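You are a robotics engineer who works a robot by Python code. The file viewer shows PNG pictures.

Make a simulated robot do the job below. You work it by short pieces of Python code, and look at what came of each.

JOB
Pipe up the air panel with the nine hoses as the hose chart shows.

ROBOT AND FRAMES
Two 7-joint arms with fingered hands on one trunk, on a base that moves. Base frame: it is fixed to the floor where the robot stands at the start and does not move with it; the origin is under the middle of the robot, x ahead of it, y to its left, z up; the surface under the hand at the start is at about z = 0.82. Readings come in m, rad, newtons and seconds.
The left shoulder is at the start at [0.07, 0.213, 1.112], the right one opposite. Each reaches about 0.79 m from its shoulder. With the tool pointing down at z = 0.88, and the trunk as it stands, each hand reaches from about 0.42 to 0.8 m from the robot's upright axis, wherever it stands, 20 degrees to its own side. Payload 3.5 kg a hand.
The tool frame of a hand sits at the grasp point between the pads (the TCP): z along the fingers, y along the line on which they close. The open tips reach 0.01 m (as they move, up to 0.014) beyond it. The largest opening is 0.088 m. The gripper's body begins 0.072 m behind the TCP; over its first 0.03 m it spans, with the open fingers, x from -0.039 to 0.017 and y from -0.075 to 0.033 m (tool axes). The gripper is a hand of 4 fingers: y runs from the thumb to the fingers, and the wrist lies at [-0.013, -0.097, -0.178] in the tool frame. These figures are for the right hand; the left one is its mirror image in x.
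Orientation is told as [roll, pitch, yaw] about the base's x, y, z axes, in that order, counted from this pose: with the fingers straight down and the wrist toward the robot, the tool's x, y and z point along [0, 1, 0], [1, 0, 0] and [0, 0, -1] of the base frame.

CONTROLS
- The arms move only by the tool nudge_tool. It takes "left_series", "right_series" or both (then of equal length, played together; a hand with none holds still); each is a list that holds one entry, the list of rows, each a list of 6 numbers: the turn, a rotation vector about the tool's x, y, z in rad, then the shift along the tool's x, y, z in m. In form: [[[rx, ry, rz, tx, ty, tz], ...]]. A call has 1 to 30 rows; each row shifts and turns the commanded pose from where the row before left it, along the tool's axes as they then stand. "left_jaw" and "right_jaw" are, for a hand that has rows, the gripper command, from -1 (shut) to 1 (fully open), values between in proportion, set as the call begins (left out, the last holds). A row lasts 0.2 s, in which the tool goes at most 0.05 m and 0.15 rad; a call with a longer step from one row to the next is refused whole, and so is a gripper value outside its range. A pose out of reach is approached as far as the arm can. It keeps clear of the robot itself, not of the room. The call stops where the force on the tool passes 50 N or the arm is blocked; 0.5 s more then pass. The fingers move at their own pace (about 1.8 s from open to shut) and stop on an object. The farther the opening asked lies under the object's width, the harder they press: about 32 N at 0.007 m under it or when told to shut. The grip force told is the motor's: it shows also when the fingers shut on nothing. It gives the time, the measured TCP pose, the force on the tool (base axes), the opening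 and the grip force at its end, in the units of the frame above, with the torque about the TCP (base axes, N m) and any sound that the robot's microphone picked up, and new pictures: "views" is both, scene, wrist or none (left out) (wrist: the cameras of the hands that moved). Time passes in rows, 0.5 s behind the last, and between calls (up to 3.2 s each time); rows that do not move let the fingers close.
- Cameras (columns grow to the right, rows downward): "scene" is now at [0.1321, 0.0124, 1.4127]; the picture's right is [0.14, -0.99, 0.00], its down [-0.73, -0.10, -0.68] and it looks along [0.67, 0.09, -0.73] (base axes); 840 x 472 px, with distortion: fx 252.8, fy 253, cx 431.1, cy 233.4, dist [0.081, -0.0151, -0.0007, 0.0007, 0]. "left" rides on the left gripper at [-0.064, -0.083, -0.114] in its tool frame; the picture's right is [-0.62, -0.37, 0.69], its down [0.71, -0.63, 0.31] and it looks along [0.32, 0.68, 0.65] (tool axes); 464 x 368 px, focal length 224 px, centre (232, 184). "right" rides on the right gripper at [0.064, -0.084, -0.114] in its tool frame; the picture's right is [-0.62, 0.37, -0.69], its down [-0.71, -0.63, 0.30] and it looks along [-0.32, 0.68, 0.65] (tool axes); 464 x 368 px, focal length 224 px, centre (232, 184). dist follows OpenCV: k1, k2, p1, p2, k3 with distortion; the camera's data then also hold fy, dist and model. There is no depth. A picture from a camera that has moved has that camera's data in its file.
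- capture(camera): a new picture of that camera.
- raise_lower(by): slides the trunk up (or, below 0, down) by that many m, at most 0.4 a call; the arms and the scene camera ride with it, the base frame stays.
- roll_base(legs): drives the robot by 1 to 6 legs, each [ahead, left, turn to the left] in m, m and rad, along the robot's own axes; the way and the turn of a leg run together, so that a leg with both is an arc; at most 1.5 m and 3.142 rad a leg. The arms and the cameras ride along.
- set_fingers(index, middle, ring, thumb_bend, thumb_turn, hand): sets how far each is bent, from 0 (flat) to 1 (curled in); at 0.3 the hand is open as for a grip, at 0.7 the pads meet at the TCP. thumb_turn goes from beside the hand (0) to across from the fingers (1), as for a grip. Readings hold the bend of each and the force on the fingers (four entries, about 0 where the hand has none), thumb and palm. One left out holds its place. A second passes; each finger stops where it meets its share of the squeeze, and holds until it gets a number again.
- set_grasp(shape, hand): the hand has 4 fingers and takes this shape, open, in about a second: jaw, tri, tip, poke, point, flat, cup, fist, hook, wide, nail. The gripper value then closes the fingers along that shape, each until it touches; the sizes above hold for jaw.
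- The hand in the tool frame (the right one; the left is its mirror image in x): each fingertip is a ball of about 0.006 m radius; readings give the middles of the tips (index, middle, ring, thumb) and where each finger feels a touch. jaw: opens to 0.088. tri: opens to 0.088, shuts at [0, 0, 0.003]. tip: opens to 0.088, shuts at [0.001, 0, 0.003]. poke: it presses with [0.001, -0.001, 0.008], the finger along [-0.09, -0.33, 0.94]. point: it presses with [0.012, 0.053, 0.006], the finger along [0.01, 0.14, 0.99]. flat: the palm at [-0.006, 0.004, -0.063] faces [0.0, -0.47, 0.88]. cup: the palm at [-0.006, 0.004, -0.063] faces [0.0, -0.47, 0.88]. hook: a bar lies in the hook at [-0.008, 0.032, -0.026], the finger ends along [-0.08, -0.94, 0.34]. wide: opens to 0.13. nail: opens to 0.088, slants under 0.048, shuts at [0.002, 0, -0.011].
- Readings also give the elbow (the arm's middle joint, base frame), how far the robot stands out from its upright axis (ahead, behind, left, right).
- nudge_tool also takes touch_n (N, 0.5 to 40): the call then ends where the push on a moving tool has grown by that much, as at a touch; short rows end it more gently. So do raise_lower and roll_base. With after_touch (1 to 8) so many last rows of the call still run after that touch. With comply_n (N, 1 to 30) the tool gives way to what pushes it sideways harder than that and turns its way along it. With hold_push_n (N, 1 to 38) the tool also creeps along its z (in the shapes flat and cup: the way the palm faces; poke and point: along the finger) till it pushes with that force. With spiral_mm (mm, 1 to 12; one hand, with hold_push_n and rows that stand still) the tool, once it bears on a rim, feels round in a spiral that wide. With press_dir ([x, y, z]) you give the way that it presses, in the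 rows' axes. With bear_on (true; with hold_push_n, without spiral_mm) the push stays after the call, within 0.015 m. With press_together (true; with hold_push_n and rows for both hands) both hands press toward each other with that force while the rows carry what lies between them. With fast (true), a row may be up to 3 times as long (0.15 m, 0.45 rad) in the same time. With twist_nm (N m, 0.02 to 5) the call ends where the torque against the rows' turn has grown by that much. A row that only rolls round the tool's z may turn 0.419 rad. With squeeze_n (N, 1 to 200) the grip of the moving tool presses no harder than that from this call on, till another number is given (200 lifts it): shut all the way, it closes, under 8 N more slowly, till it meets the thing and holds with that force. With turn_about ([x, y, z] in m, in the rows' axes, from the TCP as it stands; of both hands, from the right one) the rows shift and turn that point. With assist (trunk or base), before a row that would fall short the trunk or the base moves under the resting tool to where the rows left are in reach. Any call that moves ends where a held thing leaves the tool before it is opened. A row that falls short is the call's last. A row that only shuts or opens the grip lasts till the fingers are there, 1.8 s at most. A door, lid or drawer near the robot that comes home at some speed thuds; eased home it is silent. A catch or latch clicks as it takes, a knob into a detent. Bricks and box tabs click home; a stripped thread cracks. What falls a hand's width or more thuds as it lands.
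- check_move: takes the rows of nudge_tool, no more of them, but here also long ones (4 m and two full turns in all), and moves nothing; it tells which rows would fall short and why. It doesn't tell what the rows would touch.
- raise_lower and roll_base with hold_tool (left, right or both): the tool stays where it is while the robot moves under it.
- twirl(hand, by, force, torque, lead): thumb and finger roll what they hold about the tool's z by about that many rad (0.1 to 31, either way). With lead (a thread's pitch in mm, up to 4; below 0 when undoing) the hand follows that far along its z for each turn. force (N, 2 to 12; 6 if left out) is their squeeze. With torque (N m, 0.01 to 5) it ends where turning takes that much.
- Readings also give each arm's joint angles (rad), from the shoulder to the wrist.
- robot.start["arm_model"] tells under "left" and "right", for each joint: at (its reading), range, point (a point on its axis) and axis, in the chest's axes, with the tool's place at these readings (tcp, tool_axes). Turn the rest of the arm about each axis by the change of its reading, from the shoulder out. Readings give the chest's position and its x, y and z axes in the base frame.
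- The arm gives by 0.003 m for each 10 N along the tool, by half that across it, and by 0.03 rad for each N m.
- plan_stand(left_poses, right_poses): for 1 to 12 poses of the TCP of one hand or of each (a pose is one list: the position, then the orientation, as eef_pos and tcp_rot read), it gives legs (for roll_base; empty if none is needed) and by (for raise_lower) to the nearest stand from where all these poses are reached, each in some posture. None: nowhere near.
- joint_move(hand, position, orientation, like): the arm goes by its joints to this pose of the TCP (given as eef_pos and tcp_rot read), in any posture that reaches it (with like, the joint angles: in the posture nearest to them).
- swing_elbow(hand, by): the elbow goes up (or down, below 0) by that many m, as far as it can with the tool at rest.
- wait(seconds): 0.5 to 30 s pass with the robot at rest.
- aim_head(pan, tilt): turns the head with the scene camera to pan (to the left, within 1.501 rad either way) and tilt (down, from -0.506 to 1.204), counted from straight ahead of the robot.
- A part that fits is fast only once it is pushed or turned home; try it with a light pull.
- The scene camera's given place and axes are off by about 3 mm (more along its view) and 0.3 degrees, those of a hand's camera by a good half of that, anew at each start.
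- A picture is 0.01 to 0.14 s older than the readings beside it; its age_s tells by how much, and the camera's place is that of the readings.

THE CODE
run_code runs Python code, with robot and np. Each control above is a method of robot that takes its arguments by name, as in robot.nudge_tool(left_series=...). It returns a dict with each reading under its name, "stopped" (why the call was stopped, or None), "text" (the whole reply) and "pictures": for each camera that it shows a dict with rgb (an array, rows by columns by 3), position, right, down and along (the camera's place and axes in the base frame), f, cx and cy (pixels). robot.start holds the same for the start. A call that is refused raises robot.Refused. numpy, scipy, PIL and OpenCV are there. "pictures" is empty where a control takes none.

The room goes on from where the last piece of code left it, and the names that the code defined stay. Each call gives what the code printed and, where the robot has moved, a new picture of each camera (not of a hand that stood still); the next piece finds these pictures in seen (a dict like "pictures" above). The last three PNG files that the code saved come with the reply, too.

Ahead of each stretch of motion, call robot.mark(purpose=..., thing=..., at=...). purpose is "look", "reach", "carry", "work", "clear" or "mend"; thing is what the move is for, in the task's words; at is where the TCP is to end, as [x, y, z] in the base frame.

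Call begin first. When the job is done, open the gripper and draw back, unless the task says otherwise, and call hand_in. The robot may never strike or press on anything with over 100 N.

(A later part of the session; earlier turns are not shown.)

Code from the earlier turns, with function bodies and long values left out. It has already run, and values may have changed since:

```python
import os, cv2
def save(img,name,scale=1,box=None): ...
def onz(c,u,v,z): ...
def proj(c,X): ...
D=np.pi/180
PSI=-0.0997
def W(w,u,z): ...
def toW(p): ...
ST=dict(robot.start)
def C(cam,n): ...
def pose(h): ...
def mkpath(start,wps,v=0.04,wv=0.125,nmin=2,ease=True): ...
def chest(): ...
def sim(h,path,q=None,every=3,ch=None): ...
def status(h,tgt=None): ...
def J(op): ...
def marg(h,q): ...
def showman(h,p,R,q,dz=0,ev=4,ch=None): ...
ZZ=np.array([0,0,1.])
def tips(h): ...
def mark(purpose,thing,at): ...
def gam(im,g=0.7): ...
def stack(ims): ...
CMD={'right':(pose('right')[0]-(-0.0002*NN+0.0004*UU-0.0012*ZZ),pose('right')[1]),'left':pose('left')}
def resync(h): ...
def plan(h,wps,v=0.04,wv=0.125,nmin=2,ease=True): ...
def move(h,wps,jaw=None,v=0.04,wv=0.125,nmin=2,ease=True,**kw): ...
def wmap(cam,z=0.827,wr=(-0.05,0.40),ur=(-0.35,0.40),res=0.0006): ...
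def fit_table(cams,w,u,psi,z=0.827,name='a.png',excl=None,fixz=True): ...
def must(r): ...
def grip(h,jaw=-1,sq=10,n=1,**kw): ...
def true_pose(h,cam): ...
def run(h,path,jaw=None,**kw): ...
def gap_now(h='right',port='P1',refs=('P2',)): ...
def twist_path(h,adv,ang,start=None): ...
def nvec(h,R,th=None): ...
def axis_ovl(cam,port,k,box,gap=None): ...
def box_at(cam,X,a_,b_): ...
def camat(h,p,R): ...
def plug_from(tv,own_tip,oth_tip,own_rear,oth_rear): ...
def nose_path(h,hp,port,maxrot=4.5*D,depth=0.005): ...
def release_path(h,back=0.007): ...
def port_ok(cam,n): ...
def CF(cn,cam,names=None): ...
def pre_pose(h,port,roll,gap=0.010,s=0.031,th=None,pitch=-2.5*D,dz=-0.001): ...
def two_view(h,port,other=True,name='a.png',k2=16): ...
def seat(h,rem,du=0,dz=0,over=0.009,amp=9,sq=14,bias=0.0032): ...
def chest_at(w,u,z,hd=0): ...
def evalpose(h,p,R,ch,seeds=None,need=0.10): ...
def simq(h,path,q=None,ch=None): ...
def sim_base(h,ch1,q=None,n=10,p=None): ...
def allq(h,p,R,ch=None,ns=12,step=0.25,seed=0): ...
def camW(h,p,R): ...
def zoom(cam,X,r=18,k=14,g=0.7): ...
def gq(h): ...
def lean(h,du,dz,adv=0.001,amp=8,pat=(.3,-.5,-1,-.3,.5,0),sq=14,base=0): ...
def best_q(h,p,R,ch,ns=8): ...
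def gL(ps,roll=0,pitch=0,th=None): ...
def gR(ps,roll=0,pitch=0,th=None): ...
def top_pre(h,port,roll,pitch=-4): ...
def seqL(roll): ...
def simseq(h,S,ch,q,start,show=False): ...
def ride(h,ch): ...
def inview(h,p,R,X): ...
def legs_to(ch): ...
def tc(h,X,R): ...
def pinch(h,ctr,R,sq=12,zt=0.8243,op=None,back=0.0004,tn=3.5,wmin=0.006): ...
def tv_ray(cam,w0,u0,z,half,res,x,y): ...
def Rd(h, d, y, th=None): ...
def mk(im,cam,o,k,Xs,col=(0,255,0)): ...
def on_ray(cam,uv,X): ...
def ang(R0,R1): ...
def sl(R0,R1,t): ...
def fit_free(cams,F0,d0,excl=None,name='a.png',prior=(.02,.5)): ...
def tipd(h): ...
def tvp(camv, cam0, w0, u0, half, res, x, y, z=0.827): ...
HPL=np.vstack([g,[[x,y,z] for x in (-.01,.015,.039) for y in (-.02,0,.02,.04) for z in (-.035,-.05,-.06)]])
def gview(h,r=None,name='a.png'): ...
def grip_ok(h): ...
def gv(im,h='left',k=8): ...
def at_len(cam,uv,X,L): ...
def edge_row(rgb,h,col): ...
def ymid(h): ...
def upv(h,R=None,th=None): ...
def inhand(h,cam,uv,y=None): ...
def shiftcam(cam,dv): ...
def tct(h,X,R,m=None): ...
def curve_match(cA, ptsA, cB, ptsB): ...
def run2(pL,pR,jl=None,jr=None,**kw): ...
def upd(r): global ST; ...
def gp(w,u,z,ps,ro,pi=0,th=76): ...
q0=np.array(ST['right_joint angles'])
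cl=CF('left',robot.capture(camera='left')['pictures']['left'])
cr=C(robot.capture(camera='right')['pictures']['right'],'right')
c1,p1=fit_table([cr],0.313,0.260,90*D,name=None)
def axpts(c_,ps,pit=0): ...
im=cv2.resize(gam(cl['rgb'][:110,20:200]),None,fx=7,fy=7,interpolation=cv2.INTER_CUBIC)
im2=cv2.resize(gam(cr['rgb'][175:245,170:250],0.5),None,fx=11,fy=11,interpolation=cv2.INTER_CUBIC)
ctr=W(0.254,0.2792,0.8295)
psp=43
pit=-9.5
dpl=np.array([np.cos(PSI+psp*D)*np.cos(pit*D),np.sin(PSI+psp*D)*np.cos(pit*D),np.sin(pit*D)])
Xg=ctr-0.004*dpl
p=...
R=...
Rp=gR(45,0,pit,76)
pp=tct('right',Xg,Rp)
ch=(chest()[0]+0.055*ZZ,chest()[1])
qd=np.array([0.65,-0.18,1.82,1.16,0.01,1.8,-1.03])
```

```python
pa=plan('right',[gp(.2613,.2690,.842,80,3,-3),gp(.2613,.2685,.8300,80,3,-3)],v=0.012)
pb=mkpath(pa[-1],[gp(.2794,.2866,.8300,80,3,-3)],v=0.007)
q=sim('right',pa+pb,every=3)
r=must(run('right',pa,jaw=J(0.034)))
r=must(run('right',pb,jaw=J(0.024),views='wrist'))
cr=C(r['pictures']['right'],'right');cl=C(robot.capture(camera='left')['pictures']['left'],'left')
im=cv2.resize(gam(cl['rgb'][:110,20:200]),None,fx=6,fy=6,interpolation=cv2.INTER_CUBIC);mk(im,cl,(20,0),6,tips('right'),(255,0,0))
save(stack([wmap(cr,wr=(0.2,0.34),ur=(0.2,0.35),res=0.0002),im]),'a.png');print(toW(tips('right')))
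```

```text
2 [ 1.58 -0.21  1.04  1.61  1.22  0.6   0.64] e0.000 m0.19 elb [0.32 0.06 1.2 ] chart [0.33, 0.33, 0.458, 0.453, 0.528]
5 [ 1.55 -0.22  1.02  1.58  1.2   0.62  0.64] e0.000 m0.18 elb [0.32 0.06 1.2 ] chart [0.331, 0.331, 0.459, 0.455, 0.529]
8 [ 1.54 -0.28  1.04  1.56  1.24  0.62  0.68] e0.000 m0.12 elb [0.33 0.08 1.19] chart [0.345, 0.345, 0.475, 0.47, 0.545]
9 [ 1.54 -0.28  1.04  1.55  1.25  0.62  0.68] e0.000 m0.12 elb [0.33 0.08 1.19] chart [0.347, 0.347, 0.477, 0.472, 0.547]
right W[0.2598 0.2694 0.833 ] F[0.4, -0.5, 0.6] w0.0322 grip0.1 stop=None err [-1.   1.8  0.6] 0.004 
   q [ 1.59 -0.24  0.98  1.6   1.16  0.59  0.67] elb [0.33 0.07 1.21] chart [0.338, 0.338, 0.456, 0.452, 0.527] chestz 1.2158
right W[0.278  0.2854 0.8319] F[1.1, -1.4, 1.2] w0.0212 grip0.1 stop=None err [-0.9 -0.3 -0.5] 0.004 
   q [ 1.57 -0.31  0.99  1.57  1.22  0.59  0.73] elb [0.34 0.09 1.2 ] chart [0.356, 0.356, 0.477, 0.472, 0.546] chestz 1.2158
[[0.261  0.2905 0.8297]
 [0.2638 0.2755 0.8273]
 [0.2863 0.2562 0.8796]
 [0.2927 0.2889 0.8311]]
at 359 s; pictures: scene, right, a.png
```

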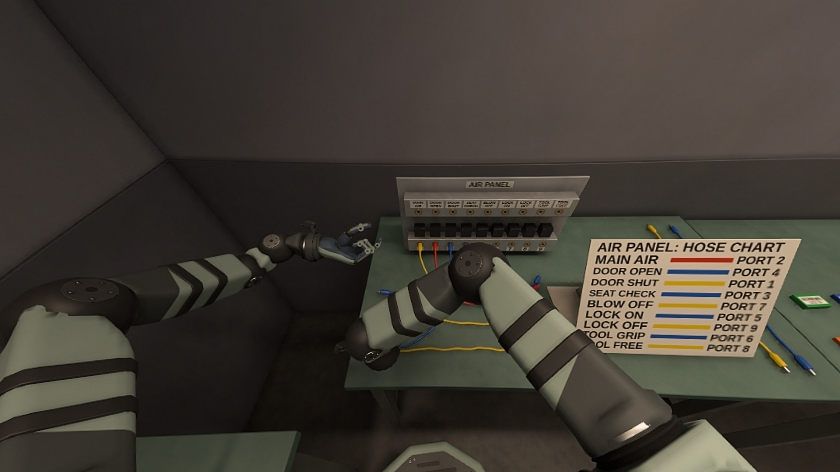

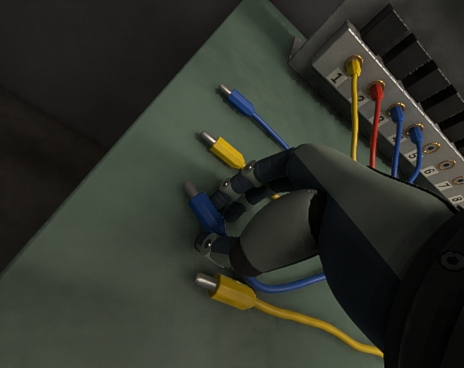

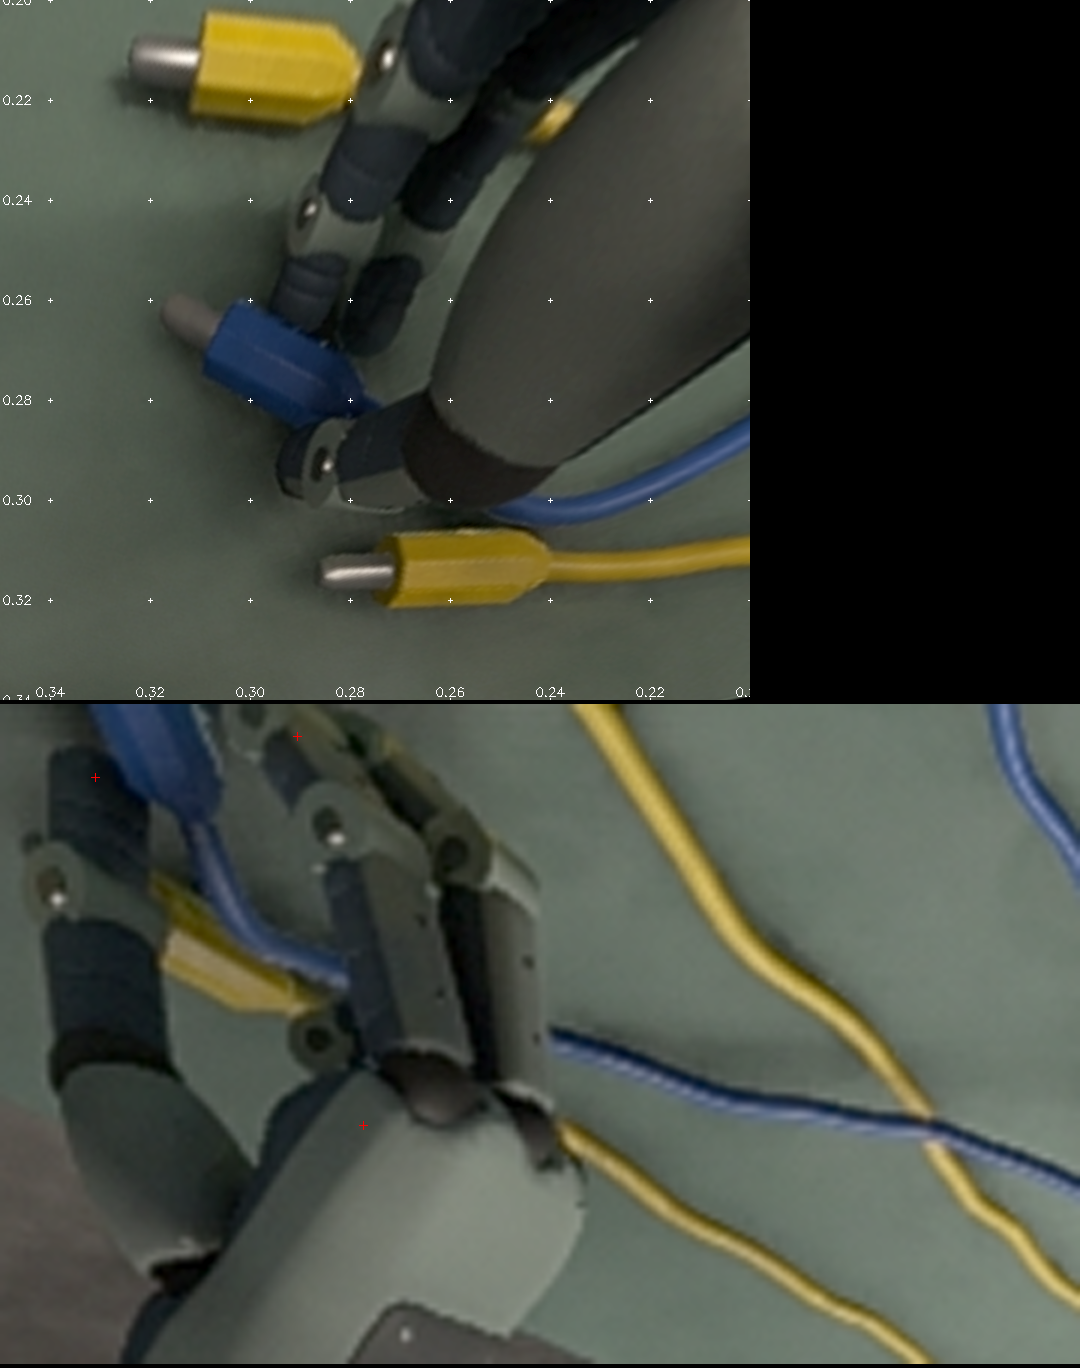

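```python
ctr,ps=fit_table([cr],0.273,0.294,60*D,z=0.829,name='b.png',fixz=False)
print(ST['right_finger forces'],ST['right_touch'])
```

```text
plug centre W [0.2753 0.2962 0.8317] psi 45.6 roll 18 pitch -22.2 cost 26.8
[0.0, 1.4, 0.0, 0.0, 0.0, 0.1] [None, [-0.0112, 0.0143, 0.0085], None, None]
at 359 s; pictures: b.png
```

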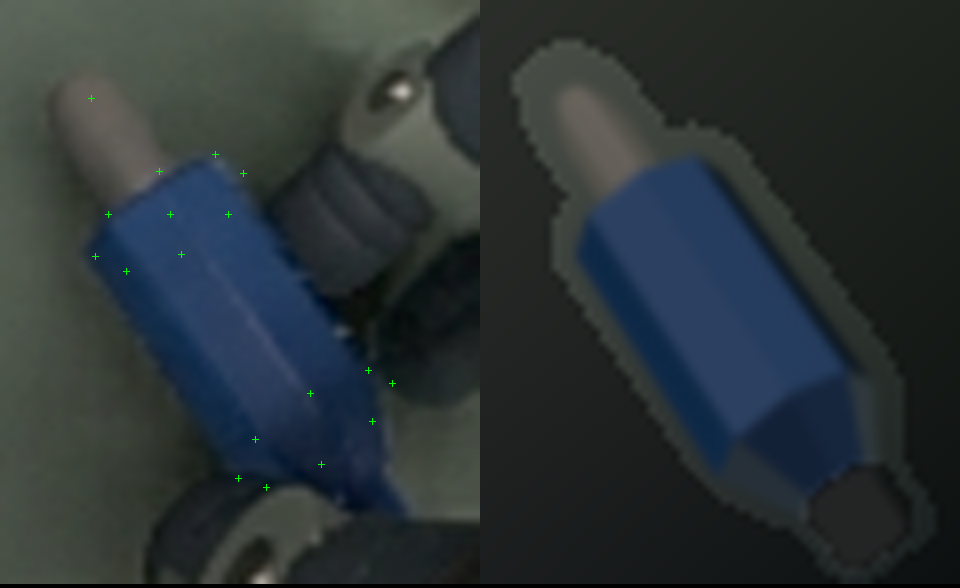

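```python
im2=cv2.resize(gam(cr['rgb'][175:245,170:250],0.5),None,fx=11,fy=11,interpolation=cv2.INTER_CUBIC);mk(im2,cr,(170,175),11,tips('right'),(255,0,0))
im=cv2.resize(gam(cl['rgb'][:70,20:100],0.5),None,fx=11,fy=11,interpolation=cv2.INTER_CUBIC);mk(im,cl,(20,0),11,tips('right'),(255,0,0))
for z,ps_,pi_,col in ((0.8283,59,0,(255,255,0)),(0.8305,52,-11,(0,255,255)),(0.833,45.6,-22,(0,255,0))):
    c_=onz(cr,*proj(cr,ctr)[0],z);P_=axpts(c_,ps_*D,pi_*D);mk(im2,cr,(170,175),11,P_,col);mk(im,cl,(20,0),11,P_,col);print(toW(c_))
save(np.hstack([im2,im]),'a.png')
```

```text
[0.2734 0.2951 0.8283]
[0.2746 0.2958 0.8305]
[0.276  0.2967 0.833 ]
at 359 s; pictures: a.png
```

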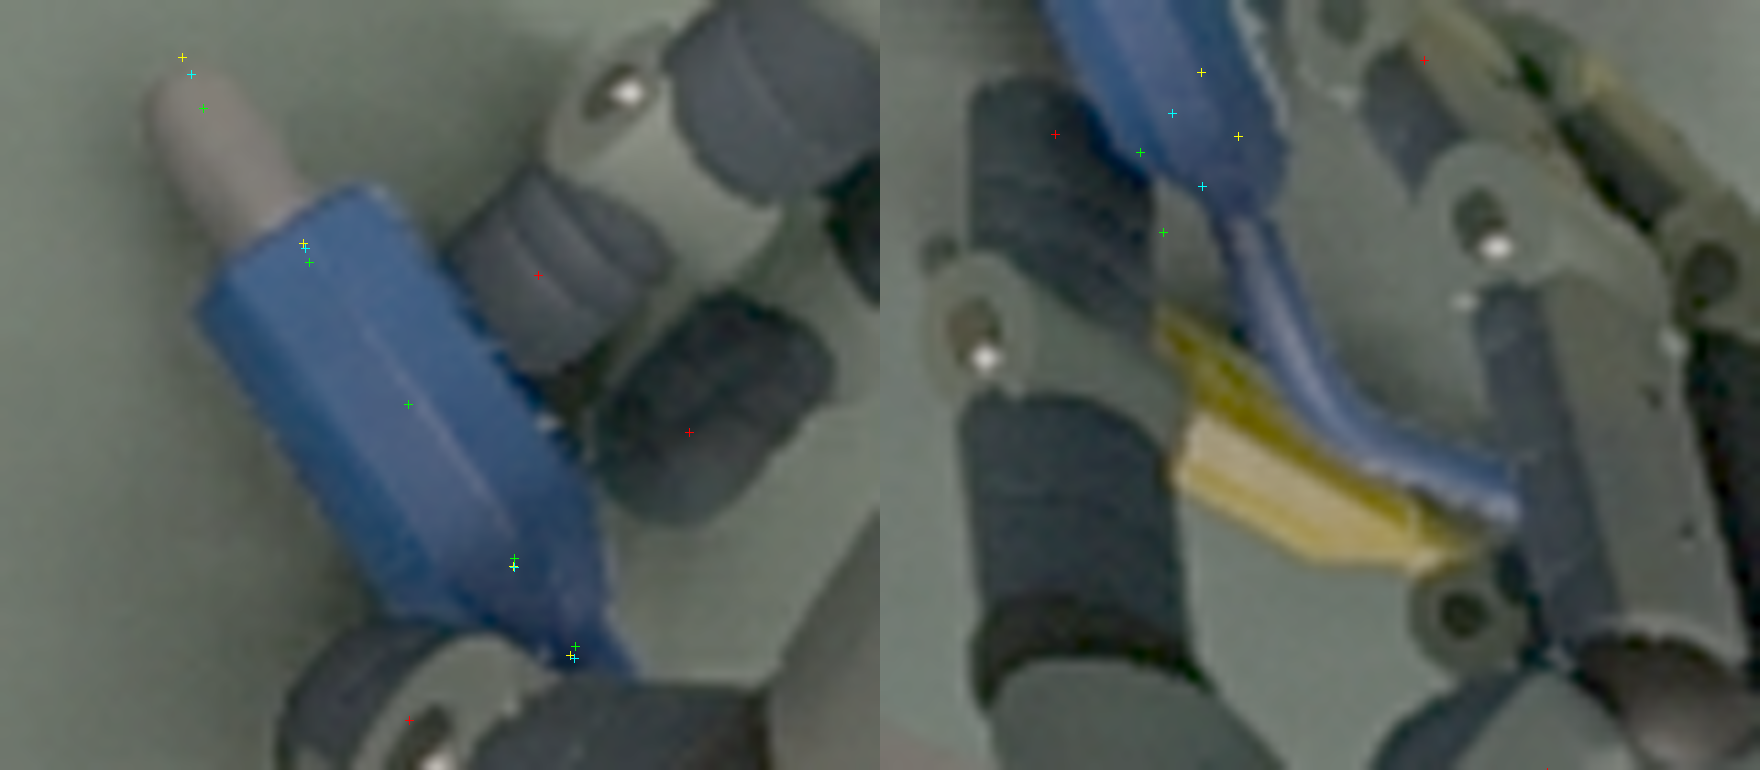

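```python
ctr=W(0.2742,0.2956,0.8297);psp=54.5;pit=-7
dpl=np.array([np.cos(PSI+psp*D)*np.cos(pit*D),np.sin(PSI+psp*D)*np.cos(pit*D),np.sin(pit*D)]);Xg=ctr-0.004*dpl
q0=np.array(ST['right_joint angles']);o0=toW(chest()[0])
def bestup(p,R,ch):
    qs=[x for x in allq('right',p,R,ch,ns=6,step=0.1) if x[5]<1.2]
    return None if not qs else (np.round(max(qs,key=lambda x:marg('right',x)),2),round(float(max(marg('right',x) for x in qs)),2))
for psd in (58,64):
  Rp=gR(psd,5,pit,76);pp=tct('right',Xg,Rp)
  for hd,w,u in ((6,o0[0],o0[1]),(16,0.675,0.155),(26,0.67,0.155),(34,0.67,0.155)):
    ch=chest_at(w,u,o0[2],hd*D);a_=sim_base('right',ch);qq,m,c,e=simq('right',plan('right',[(pp,Rp)]),a_[0],ch)
    print(psd,hd,'best',bestup(pp,Rp,ch),'sim',np.round(qq,2),m,e,'left',np.round(sim_base('left',ch)[0],2),sim_base('left',ch)[1:])
```

```text
58 6 best None sim [ 1.46 -0.38  1.09  1.21  1.45  0.4   0.91] 0.02 0.033 left [ 1.69  0.65  0.63  1.27 -1.   -0.84  2.43] (0.47, 0.692, 0.0)
58 16 best None sim [ 1.57 -0.32  0.98  1.47  1.45  0.29  1.19] 0.02 0.0 left [ 1.57  0.42  0.8   1.08 -0.96 -0.93  2.5 ] (0.47, 0.692, 0.0)
58 26 best (array([ 1.7 , -0.24,  0.83,  1.71,  1.32,  0.18,  1.45]), 0.14) sim [ 1.61 -0.17  0.93  1.68  1.45  0.26  1.41] 0.02 0.0 left [ 1.44  0.16  1.01  0.8  -0.87 -1.13  2.53] (0.47, 0.692, 0.0)
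58 34 best (array([ 1.77, -0.17,  0.71,  1.86,  1.22,  0.15,  1.62]), 0.23) sim [ 1.64 -0.04  0.89  1.83  1.45  0.27  1.55] 0.02 0.0 left [ 1.34 -0.12  1.22  0.45 -0.64 -1.4   2.4 ] (0.28, 0.692, 0.0)
64 6 best None sim [ 1.45 -0.38  1.12  1.27  1.45  0.47  0.82] 0.02 0.011 left [ 1.69  0.65  0.63  1.27 -1.   -0.84  2.43] (0.47, 0.692, 0.0)
64 16 best None sim [ 1.55 -0.27  1.01  1.52  1.45  0.38  1.1 ] 0.02 0.0 left [ 1.57  0.42  0.8   1.08 -0.96 -0.93  2.5 ] (0.47, 0.692, 0.0)
64 26 best (array([ 1.72, -0.23,  0.8 ,  1.76,  1.28,  0.24,  1.39]), 0.17) sim [ 1.61 -0.14  0.95  1.73  1.45  0.34  1.33] 0.02 0.0 left [ 1.44  0.16  1.01  0.8  -0.87 -1.13  2.53] (0.47, 0.692, 0.0)
64 34 best (array([ 1.78, -0.16,  0.7 ,  1.91,  1.2 ,  0.22,  1.55]), 0.24) sim [ 1.63 -0.02  0.9   1.87  1.45  0.34  1.48] 0.02 0.0 left [ 1.34 -0.12  1.22  0.45 -0.64 -1.4   2.4 ] (0.28, 0.692, 0.0)
at 359 s; pictures: none, as the robot has not moved
```

```python
r=must(move('right',[gp(.276,.289,.856,76,5,-4)],jaw=J(0.027),v=0.015))
ch=chest_at(0.672,0.155,chest()[0][2],28*D)
r=upd(robot.roll_base(legs=legs_to(ch),hold_tool='both'));resync('left');resync('right');status('left');status('right');print(toW(chest()[0]),ST['robot x, y, heading'])
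must(r)
r=upd(robot.swing_elbow(hand='right',by=0.045));resync('right');status('right')
Rp=gR(56,4,pit,76);pp=tct('right',Xg,Rp)
path=plan('right',[(pp+0.02*ZZ,Rp)],v=0.015);q=sim('right',path+[(pp,Rp)],every=9)
r=must(run('right',path,views='wrist'))
cr=C(r['pictures']['right'],'right');cl=C(robot.capture(camera='left')['pictures']['left'],'left')
def dual(P_,boxR=(165,175,255,255),boxL=(10,0,100,80),k=10):
    o=[]
    for c_,b in ((cr,boxR),(cl,boxL)):
        im=cv2.resize(gam(c_['rgb'][b[1]:b[3],b[0]:b[2]],0.5),None,fx=k,fy=k,interpolation=cv2.INTER_CUBIC);mk(im,c_,b[:2],k,tips('right'),(255,0,0));mk(im,c_,b[:2],k,P_);o.append(im)
    save(np.hstack(o),'a.png')
dual(axpts(ctr,psp*D,pit*D))
```

```text
right W[0.2755 0.2889 0.8594] F[-0.1, -0.4, 0.0] w0.0267 grip0.1 stop=None err [0.1 0.8 1.1] 0.002 
   q [ 1.57 -0.3   1.09  1.53  1.31  0.52  0.74] elb [0.34 0.09 1.22] chart [0.361, 0.361, 0.492, 0.481, 0.557] chestz 1.2265
left W[0.1379 0.2962 1.0842] F[0.1, 0.0, 1.0] w0.0303 grip0.0 stop=None 
   q [ 1.4   0.09  1.06  0.72 -0.81 -1.19  2.48] elb [0.46 0.51 1.16] chart [0.764, 0.716, 0.69, 0.492, 0.644] chestz 1.2273
right W[0.2765 0.2873 0.858 ] F[-0.4, -0.6, -0.6] w0.0267 grip0.0 stop=None 
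   q [1.61 0.03 1.   1.93 1.48 0.54 1.24] elb [0.26 0.15 1.22] chart [0.377, 0.387, 0.488, 0.477, 0.553] chestz 1.2273
[0.672  0.153  1.2273] [0.1168, 0.537, 0.377]
right W[0.2764 0.2877 0.8581] F[-0.2, 0.2, -0.2] w0.0267 grip0.1 stop=None 
   q [ 1.8  -0.13  0.78  1.97  1.21  0.42  1.32] elb [0.29 0.18 1.27] chart [0.41, 0.442, 0.488, 0.478, 0.554] chestz 1.2273
4 [ 1.67 -0.24  0.79  1.68  1.32  0.17  1.49] e0.000 m0.14 elb [0.31 0.21 1.23] chart [0.417, 0.457, 0.529, 0.489, 0.577]
right W[0.275  0.292  0.8535] F[0.1, -1.3, 0.5] w0.0267 grip0.0 stop=None err [-1.3  0.5  0.9] 0.004 
   q [ 1.77 -0.25  0.79  1.76  1.29  0.11  1.54] elb [0.31 0.21 1.26] chart [0.419, 0.467, 0.53, 0.487, 0.576] chestz 1.2231
at 367 s; pictures: scene, right, a.png
```

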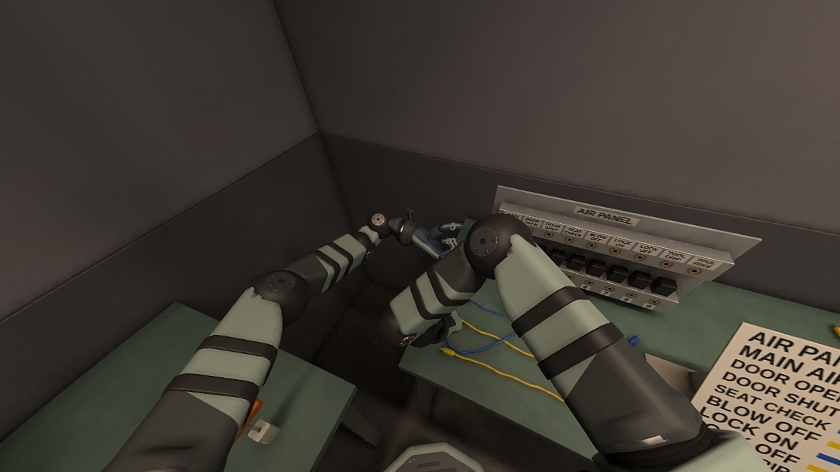

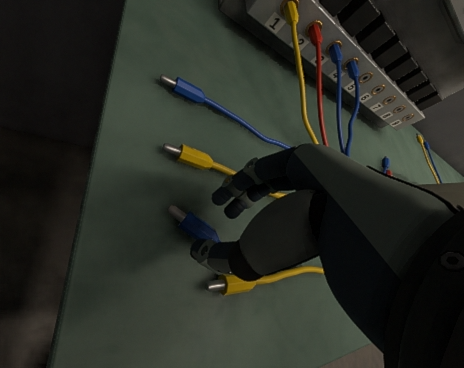

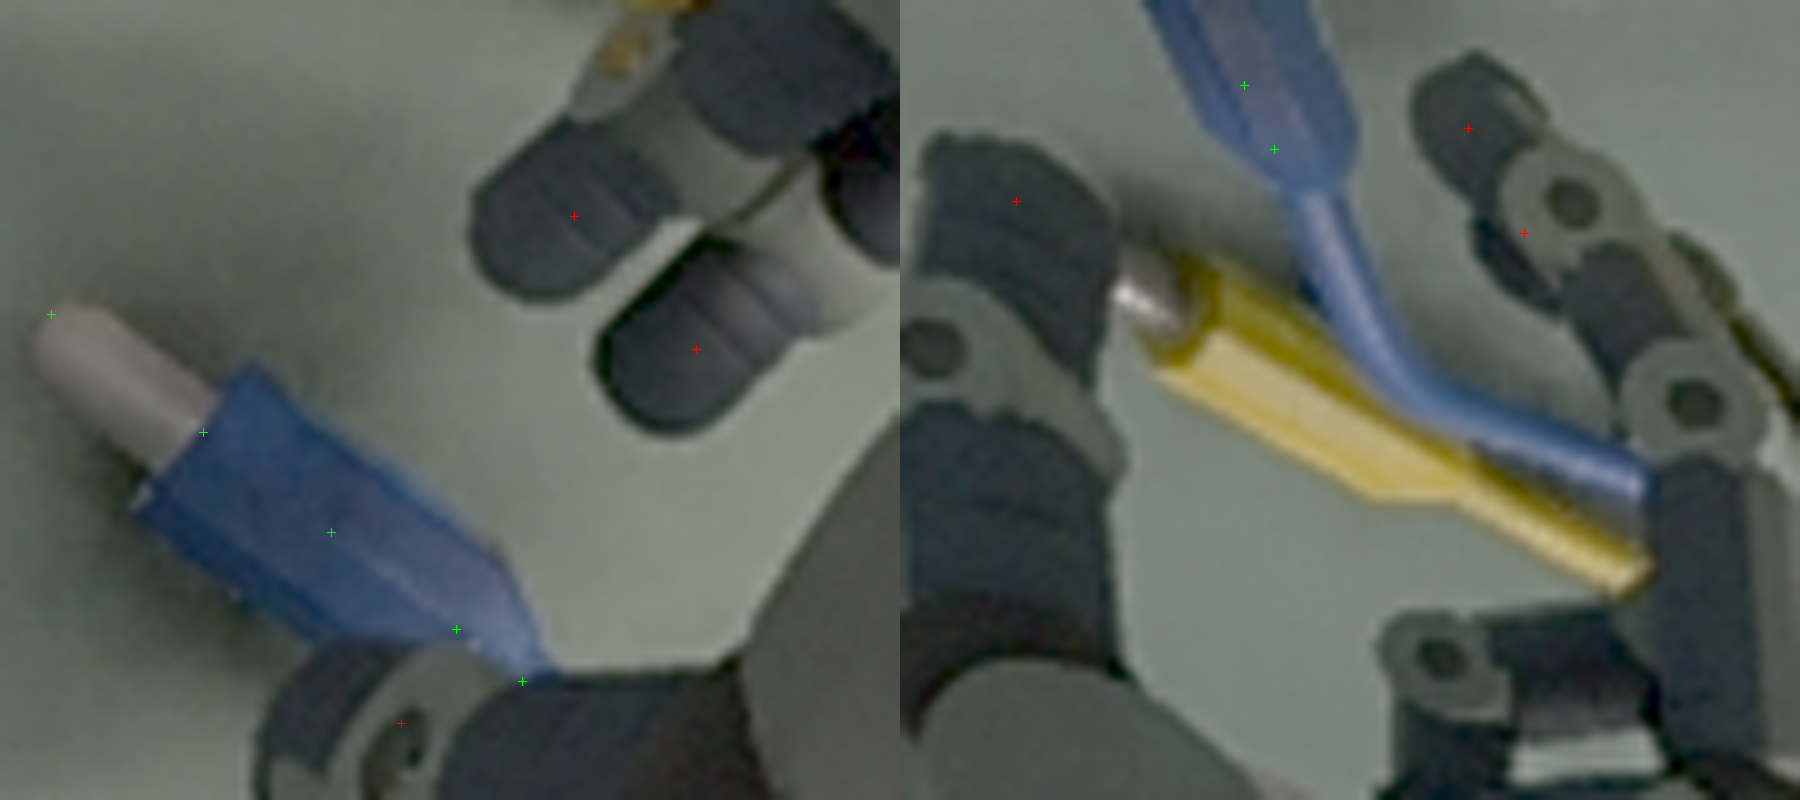

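```python
Rp=gR(57,3,pit,76);pp=tct('right',Xg,Rp)
off=0.7*(CMD['right'][0]-pose('right')[0])
r=run('right',plan('right',[(pp+off,Rp)],v=0.007),touch_n=3.5);print(toW(tips('right')))
r=grip('right',sq=8,n=4,views='wrist');print(ST['right_fingertips'],toW(tips('right')))
def gq3(h,th=76):
    t=np.array(ST[h+'_fingertips']);c=ST[h+'_touch'];sx=1 if h=='right' else -1;th=th*D
    up=np.array([sx*np.cos(th),0,-np.sin(th)]);fw=np.array([sx*np.sin(th),0,np.cos(th)])
    print('   gq3 (out,fwd)',[None if c[i] is None else (round(float(-(np.array(c[i])-t[i])@up*1000),1),round(float((np.array(c[i])-t[i])@fw*1000),1)) for i in (0,1,3)],'ff',ST[h+'_finger forces'],'tips',np.round(t[[0,1,3]]*1000,1).tolist(),'w',ST[h+'_width'],'grip',ST[h+'_grip_force'])
gq3('right')
cr=C(r['pictures']['right'],'right');cl=C(robot.capture(camera='left')['pictures']['left'],'left');dual(axpts(ctr,57*D,pit*D))
```

```text
right W[0.2764 0.2923 0.8319] F[-0.2, 0.1, 0.4] w0.0267 grip0.1 stop=None err [-0.5  1.2 -0.2] 0.005 
   q [ 1.71 -0.29  0.74  1.71  1.28  0.14  1.52] elb [0.32 0.21 1.24] chart [0.42, 0.471, 0.53, 0.489, 0.577] chestz 1.2231
[[0.256  0.2876 0.8295]
 [0.2636 0.2751 0.8271]
 [0.2941 0.2723 0.8769]
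 [0.2928 0.3028 0.8306]]
right W[0.2764 0.2921 0.8319] F[0.1, -0.2, 0.0] w0.0091 grip8.0 stop=None 
   q [ 1.71 -0.28  0.74  1.71  1.28  0.14  1.52] elb [0.32 0.21 1.24] chart [0.42, 0.47, 0.529, 0.488, 0.576] chestz 1.2231
   tips [0.0067, 0.0099, 0.003] [0.0002, -0.0117, 0.0024] ff [3.5, 3.9, 0.0, 0.0, 7.3, 0.1] touch [[0.0081, 0.0056, 0.0035], [-0.0072, 0.0063, 0.0026], None, [0.0003, -0.0083, 0.0018]] t 370.1
[[0.0067, 0.0099, 0.003], [-0.0074, 0.0099, 0.0027], [-0.0206, -0.0055, -0.051], [0.0002, -0.0117, 0.0024]] [[0.2644 0.2926 0.8292]
 [0.2722 0.2809 0.8278]
 [0.2934 0.2718 0.8804]
 [0.286  0.299  0.8302]]
   gq3 (out,fwd) [(0.1, 1.5), (-0.1, 0.2), (-0.6, -0.0)] ff [3.5, 3.9, 0.0, 0.0, 7.3, 0.1] tips [[6.7, 9.9, 3.0], [-7.4, 9.9, 2.7], [0.2, -11.7, 2.4]] w 0.0091 grip 8.0
at 370 s; pictures: scene, right, a.png
```

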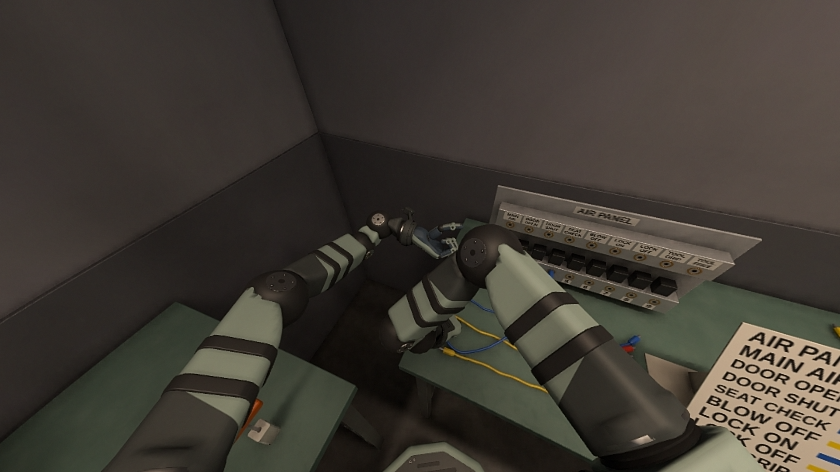

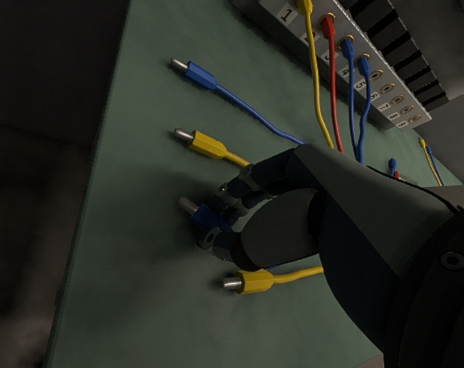

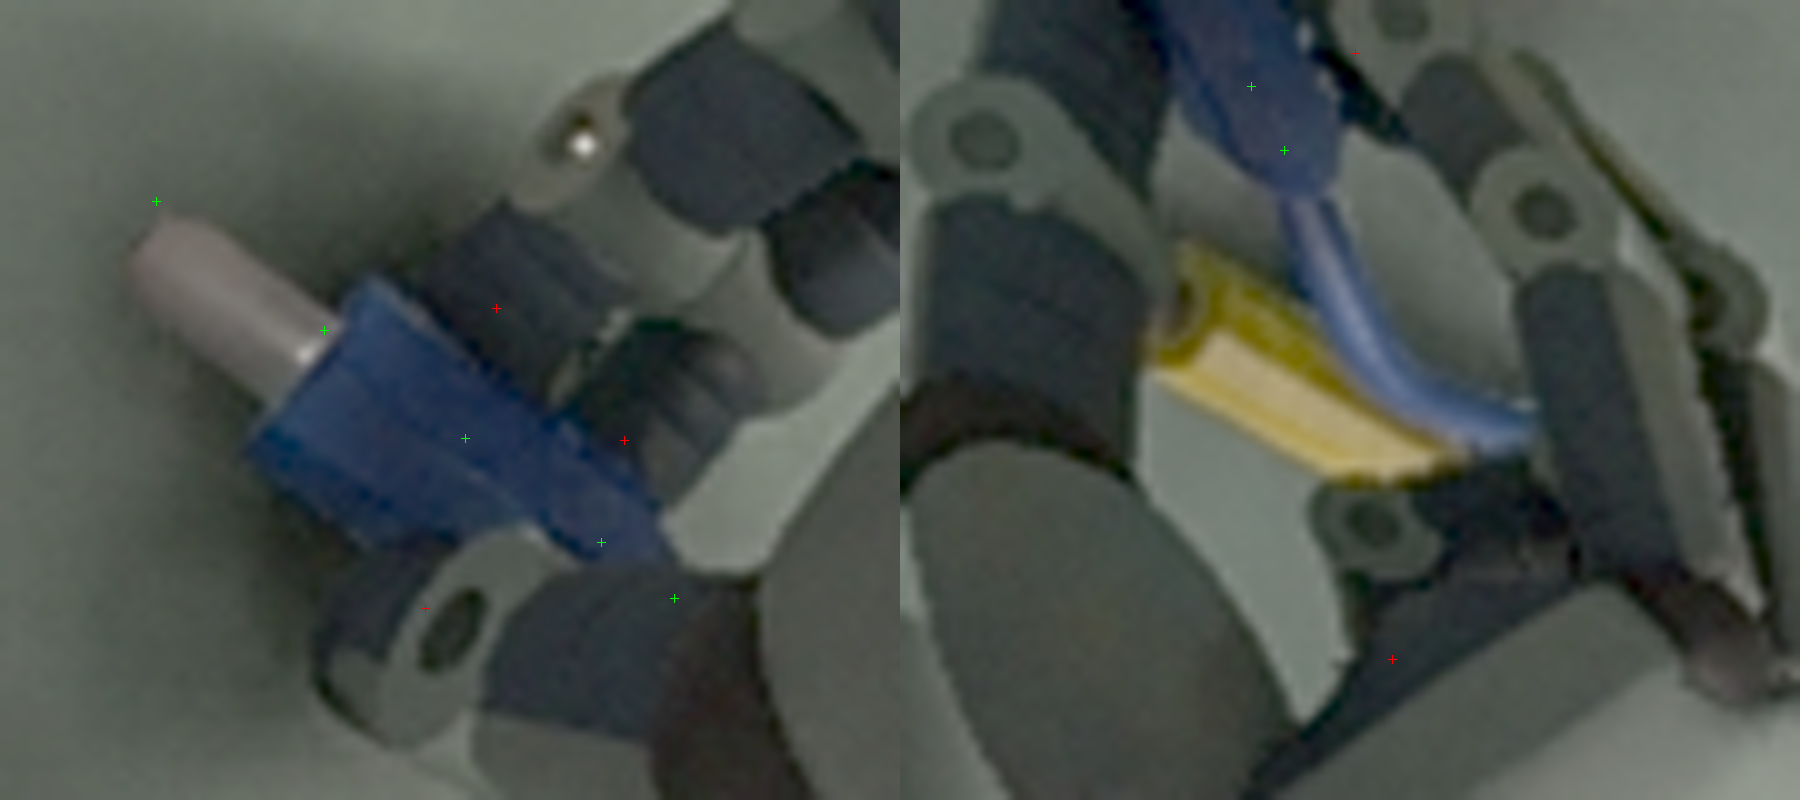

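```python
ref_im=r['pictures']['right']['rgb'].copy();resync('right')
def carry_wps(ro):
    return [gp(.272,.285,.865,57,14,-3),gp(.19,.225,.975,32,50,0),gp(.10,.165,1.028,8,ro,0),gp(.046,.15,1.0285,0,ro,0)]
for ro in (65,75):
    path=plan('right',carry_wps(ro),v=0.03,wv=0.11);q=sim('right',path+[gp(.016,.15,1.0285,0,ro,0)],every=3);print(camW('right',*gp(.016,.15,1.0285,0,ro,0)))
print(toW(tips('left')))
# back plate depth
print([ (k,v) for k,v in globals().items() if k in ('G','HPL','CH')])
```

```text
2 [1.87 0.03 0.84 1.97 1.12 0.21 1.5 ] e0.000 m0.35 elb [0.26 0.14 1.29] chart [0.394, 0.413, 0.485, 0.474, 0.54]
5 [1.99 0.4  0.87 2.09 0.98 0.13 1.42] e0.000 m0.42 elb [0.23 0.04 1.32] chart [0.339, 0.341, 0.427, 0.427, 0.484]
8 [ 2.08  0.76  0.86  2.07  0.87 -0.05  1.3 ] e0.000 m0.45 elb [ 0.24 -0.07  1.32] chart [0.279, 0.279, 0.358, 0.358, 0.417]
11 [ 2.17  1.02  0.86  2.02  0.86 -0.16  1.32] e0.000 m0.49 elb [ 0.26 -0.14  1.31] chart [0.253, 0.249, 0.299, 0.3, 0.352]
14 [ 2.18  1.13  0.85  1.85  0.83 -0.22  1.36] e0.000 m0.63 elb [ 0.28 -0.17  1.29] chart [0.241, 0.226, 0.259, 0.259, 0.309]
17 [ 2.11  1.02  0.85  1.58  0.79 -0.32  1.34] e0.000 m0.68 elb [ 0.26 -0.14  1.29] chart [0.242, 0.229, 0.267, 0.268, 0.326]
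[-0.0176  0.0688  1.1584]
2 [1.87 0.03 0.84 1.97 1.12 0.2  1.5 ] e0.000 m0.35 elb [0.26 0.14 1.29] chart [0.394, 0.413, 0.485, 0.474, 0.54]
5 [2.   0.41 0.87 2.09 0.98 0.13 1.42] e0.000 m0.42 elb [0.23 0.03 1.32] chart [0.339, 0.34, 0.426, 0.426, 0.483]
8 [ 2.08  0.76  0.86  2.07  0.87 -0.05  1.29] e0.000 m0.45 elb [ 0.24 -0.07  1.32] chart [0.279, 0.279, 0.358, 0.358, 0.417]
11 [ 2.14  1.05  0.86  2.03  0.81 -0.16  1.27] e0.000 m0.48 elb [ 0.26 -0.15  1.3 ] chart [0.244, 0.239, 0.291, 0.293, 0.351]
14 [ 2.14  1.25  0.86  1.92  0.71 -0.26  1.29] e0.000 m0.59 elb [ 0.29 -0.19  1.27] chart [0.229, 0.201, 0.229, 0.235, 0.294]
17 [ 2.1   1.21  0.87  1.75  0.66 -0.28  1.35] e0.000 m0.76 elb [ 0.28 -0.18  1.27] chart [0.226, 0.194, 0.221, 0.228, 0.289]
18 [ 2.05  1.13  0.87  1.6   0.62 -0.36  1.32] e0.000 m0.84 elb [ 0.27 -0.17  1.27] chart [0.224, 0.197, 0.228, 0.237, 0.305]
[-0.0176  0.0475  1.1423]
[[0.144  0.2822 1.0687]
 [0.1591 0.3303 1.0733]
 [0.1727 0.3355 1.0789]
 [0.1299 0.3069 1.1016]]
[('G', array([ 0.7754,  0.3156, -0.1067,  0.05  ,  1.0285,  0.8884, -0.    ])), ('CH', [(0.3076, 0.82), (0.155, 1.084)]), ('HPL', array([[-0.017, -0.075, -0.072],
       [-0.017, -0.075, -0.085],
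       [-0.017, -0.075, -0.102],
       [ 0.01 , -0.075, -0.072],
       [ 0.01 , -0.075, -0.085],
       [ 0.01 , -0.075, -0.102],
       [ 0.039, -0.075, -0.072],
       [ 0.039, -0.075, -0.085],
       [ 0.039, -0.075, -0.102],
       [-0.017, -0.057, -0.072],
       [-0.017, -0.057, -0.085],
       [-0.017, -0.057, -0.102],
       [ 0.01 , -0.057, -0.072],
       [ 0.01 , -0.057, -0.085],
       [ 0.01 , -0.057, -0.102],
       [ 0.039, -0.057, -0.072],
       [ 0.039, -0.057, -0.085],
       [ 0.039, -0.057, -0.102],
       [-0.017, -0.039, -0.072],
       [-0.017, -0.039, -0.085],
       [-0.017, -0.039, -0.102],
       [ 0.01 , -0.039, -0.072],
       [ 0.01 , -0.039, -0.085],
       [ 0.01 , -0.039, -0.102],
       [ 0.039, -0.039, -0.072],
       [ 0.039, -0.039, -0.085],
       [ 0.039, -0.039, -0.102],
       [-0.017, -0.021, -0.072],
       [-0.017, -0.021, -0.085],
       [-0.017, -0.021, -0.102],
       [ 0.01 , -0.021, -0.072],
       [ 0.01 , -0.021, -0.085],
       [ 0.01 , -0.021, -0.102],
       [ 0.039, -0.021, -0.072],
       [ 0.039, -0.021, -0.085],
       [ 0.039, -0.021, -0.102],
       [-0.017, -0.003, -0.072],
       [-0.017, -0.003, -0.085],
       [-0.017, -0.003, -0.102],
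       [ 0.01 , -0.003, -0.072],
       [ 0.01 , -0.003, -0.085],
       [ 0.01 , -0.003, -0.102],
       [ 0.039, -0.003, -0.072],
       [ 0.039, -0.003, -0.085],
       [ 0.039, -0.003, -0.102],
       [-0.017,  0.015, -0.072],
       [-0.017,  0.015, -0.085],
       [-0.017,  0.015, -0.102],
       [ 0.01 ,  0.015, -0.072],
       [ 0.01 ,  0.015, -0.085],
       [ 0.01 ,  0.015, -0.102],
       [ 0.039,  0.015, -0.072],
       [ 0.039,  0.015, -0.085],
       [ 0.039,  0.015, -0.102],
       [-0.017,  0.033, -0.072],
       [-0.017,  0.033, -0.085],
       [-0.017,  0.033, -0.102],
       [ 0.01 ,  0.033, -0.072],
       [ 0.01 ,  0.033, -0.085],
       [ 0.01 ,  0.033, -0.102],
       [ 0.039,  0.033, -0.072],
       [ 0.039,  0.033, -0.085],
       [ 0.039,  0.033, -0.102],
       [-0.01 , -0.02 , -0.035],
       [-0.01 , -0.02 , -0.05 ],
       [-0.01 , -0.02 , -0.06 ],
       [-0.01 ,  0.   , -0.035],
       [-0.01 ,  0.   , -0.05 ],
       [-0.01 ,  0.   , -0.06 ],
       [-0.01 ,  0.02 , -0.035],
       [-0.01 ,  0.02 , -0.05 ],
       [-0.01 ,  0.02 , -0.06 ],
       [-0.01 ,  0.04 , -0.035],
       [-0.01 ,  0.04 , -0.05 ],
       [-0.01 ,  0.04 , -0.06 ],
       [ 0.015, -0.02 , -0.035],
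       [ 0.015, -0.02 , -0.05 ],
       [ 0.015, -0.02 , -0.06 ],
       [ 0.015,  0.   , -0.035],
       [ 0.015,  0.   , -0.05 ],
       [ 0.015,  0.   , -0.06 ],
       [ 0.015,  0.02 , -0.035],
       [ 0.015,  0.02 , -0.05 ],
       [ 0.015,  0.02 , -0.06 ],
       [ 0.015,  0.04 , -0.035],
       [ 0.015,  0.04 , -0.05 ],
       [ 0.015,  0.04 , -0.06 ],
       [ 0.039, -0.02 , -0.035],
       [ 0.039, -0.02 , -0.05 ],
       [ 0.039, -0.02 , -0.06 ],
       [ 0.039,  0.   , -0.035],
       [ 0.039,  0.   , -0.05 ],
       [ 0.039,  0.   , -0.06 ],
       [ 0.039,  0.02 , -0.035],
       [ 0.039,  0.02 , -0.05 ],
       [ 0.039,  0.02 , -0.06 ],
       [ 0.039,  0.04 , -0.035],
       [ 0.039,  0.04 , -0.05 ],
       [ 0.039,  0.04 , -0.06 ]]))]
at 370 s; pictures: none, as the robot has not moved
```

```python
def handpts(h,p,R):
    sx=-1 if h=='right' else 1
    L=np.vstack([HPL*[sx,1,1],[[-0.064*sx,-0.084,-0.114],[-0.04*sx,-0.09,-0.125],[0.013*sx,-0.097,-0.178],[0.013*sx,-0.07,-0.14],[0,0.025,0],[0,-0.025,0]]]);return L@R.T+p
def hh(h,path):
    o='left' if h=='right' else 'right';A_=handpts(o,*pose(o))
    return [round(float(np.min(np.linalg.norm(handpts(h,p,R)[:,None]-A_[None],axis=2))),3) for p,R in path]
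wps=[gp(.273,.283,.862,57,14,-3),gp(.225,.205,.955,36,50,0),gp(.11,.158,1.026,8,70,0),gp(.047,.15,1.0285,0,70,0)]
path=plan('right',wps,v=0.028,wv=0.1);print(hh('right',path));print(simq('right',path))
if min(hh('right',path))>0.055:
    mark('carry','blue hose into DOOR OPEN',gp(.016,.15,1.0285,0,70,0)[0])
    r=must(run('right',path,views='both'));gq3('right')
    cr=CF('right',r['pictures']['right']);cs=CF('scene',r['pictures']['scene']);cl=CF('left',robot.capture(camera='left')['pictures']['left'])
    save(np.hstack([cv2.resize(gam(x[175:255,165:255],0.6),None,fx=9,fy=9,interpolation=cv2.INTER_CUBIC) for x in (ref_im,cr['rgb'])]),'a.png')
    save(cv2.resize(gam(cl['rgb']),None,fx=3,fy=3,interpolation=cv2.INTER_CUBIC),'b.png')
```

```text
[0.108, 0.086, 0.069, 0.06, 0.049, 0.044, 0.051, 0.072, 0.09, 0.106, 0.116, 0.114, 0.111, 0.11, 0.116, 0.127, 0.142, 0.155, 0.161]
(array([ 2.1531,  1.1455,  0.8242,  1.7558,  0.7232, -0.2567,  1.3736]), 0.18, 0.21, 0.0)
at 370 s; pictures: none, as the robot has not moved
```

```python
wps=[gp(.273,.272,.850,58,14,-3),gp(.235,.185,.915,40,48,0),gp(.12,.15,1.018,8,70,0),gp(.047,.15,1.0285,0,70,0)]
path=plan('right',wps,v=0.028,wv=0.1);print(hh('right',path));print(simq('right',path))
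if min(hh('right',path))>0.055:
    mark('carry','blue hose into DOOR OPEN',gp(.016,.15,1.0285,0,70,0)[0])
    r=must(run('right',path,views='both'));gq3('right')
    cr=CF('right',r['pictures']['right']);cs=CF('scene',r['pictures']['scene']);cl=CF('left',robot.capture(camera='left')['pictures']['left'])
    save(np.hstack([cv2.resize(gam(x[175:255,165:255],0.6),None,fx=9,fy=9,interpolation=cv2.INTER_CUBIC) for x in (ref_im,cr['rgb'])]),'a.png')
    save(cv2.resize(gam(cl['rgb']),None,fx=3,fy=3,interpolation=cv2.INTER_CUBIC),'b.png')
```

```text
[0.11, 0.093, 0.08, 0.075, 0.066, 0.064, 0.072, 0.09, 0.107, 0.121, 0.138, 0.147, 0.141, 0.132, 0.128, 0.13, 0.136, 0.146, 0.156, 0.161]
(array([ 2.1982,  1.128 ,  0.7534,  1.7601,  0.6844, -0.267 ,  1.3915]), 0.18, 0.208, 0.0)
right W[0.0479 0.1478 1.0278] F[-0.4, 0.1, -0.3] w0.0099 grip7.6 stop=None err [ 0.   0.3 -0.9] 0.011 
   q [ 2.23  1.12  0.7   1.77  0.65 -0.27  1.4 ] elb [ 0.28 -0.17  1.3 ] chart [0.245, 0.215, 0.237, 0.239, 0.296] chestz 1.2249
   gq3 (out,fwd) [(0.3, 1.2), (-1.0, 0.4), (0.8, -0.2)] ff [3.9, 3.9, 0.0, 0.0, 7.7, 0.1] tips [[6.7, 9.9, 3.0], [-7.6, 9.6, 3.8], [0.5, -12.3, 1.1]] w 0.0099 grip 7.6
  refs [] 
  refs ['T1', 'T2', 'T6', 'T7', 'T8', 'T9', 'P5', 'P6', 'P7', 'P8', 'P9'] camfix scene [ 0.3  0.1  0.4  0.6 -0.7  0. ] [ 0.17  0.03  0.13  0.07 -0.02  0.03  0.    0.02 -0.05  0.02 -0.1  -0.02  0.07  0.04  0.13 -0.04  0.   -0.05 -0.1   0.   -0.07 -0.08]
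  refs ['T1', 'T2'] camfix left [ 0.1 -1.8 -0.6  3.1  0.9 -2. ] [ 0.01 -0.35  0.    0.15]
at 375 s; pictures: scene, right, a.png, b.png
```

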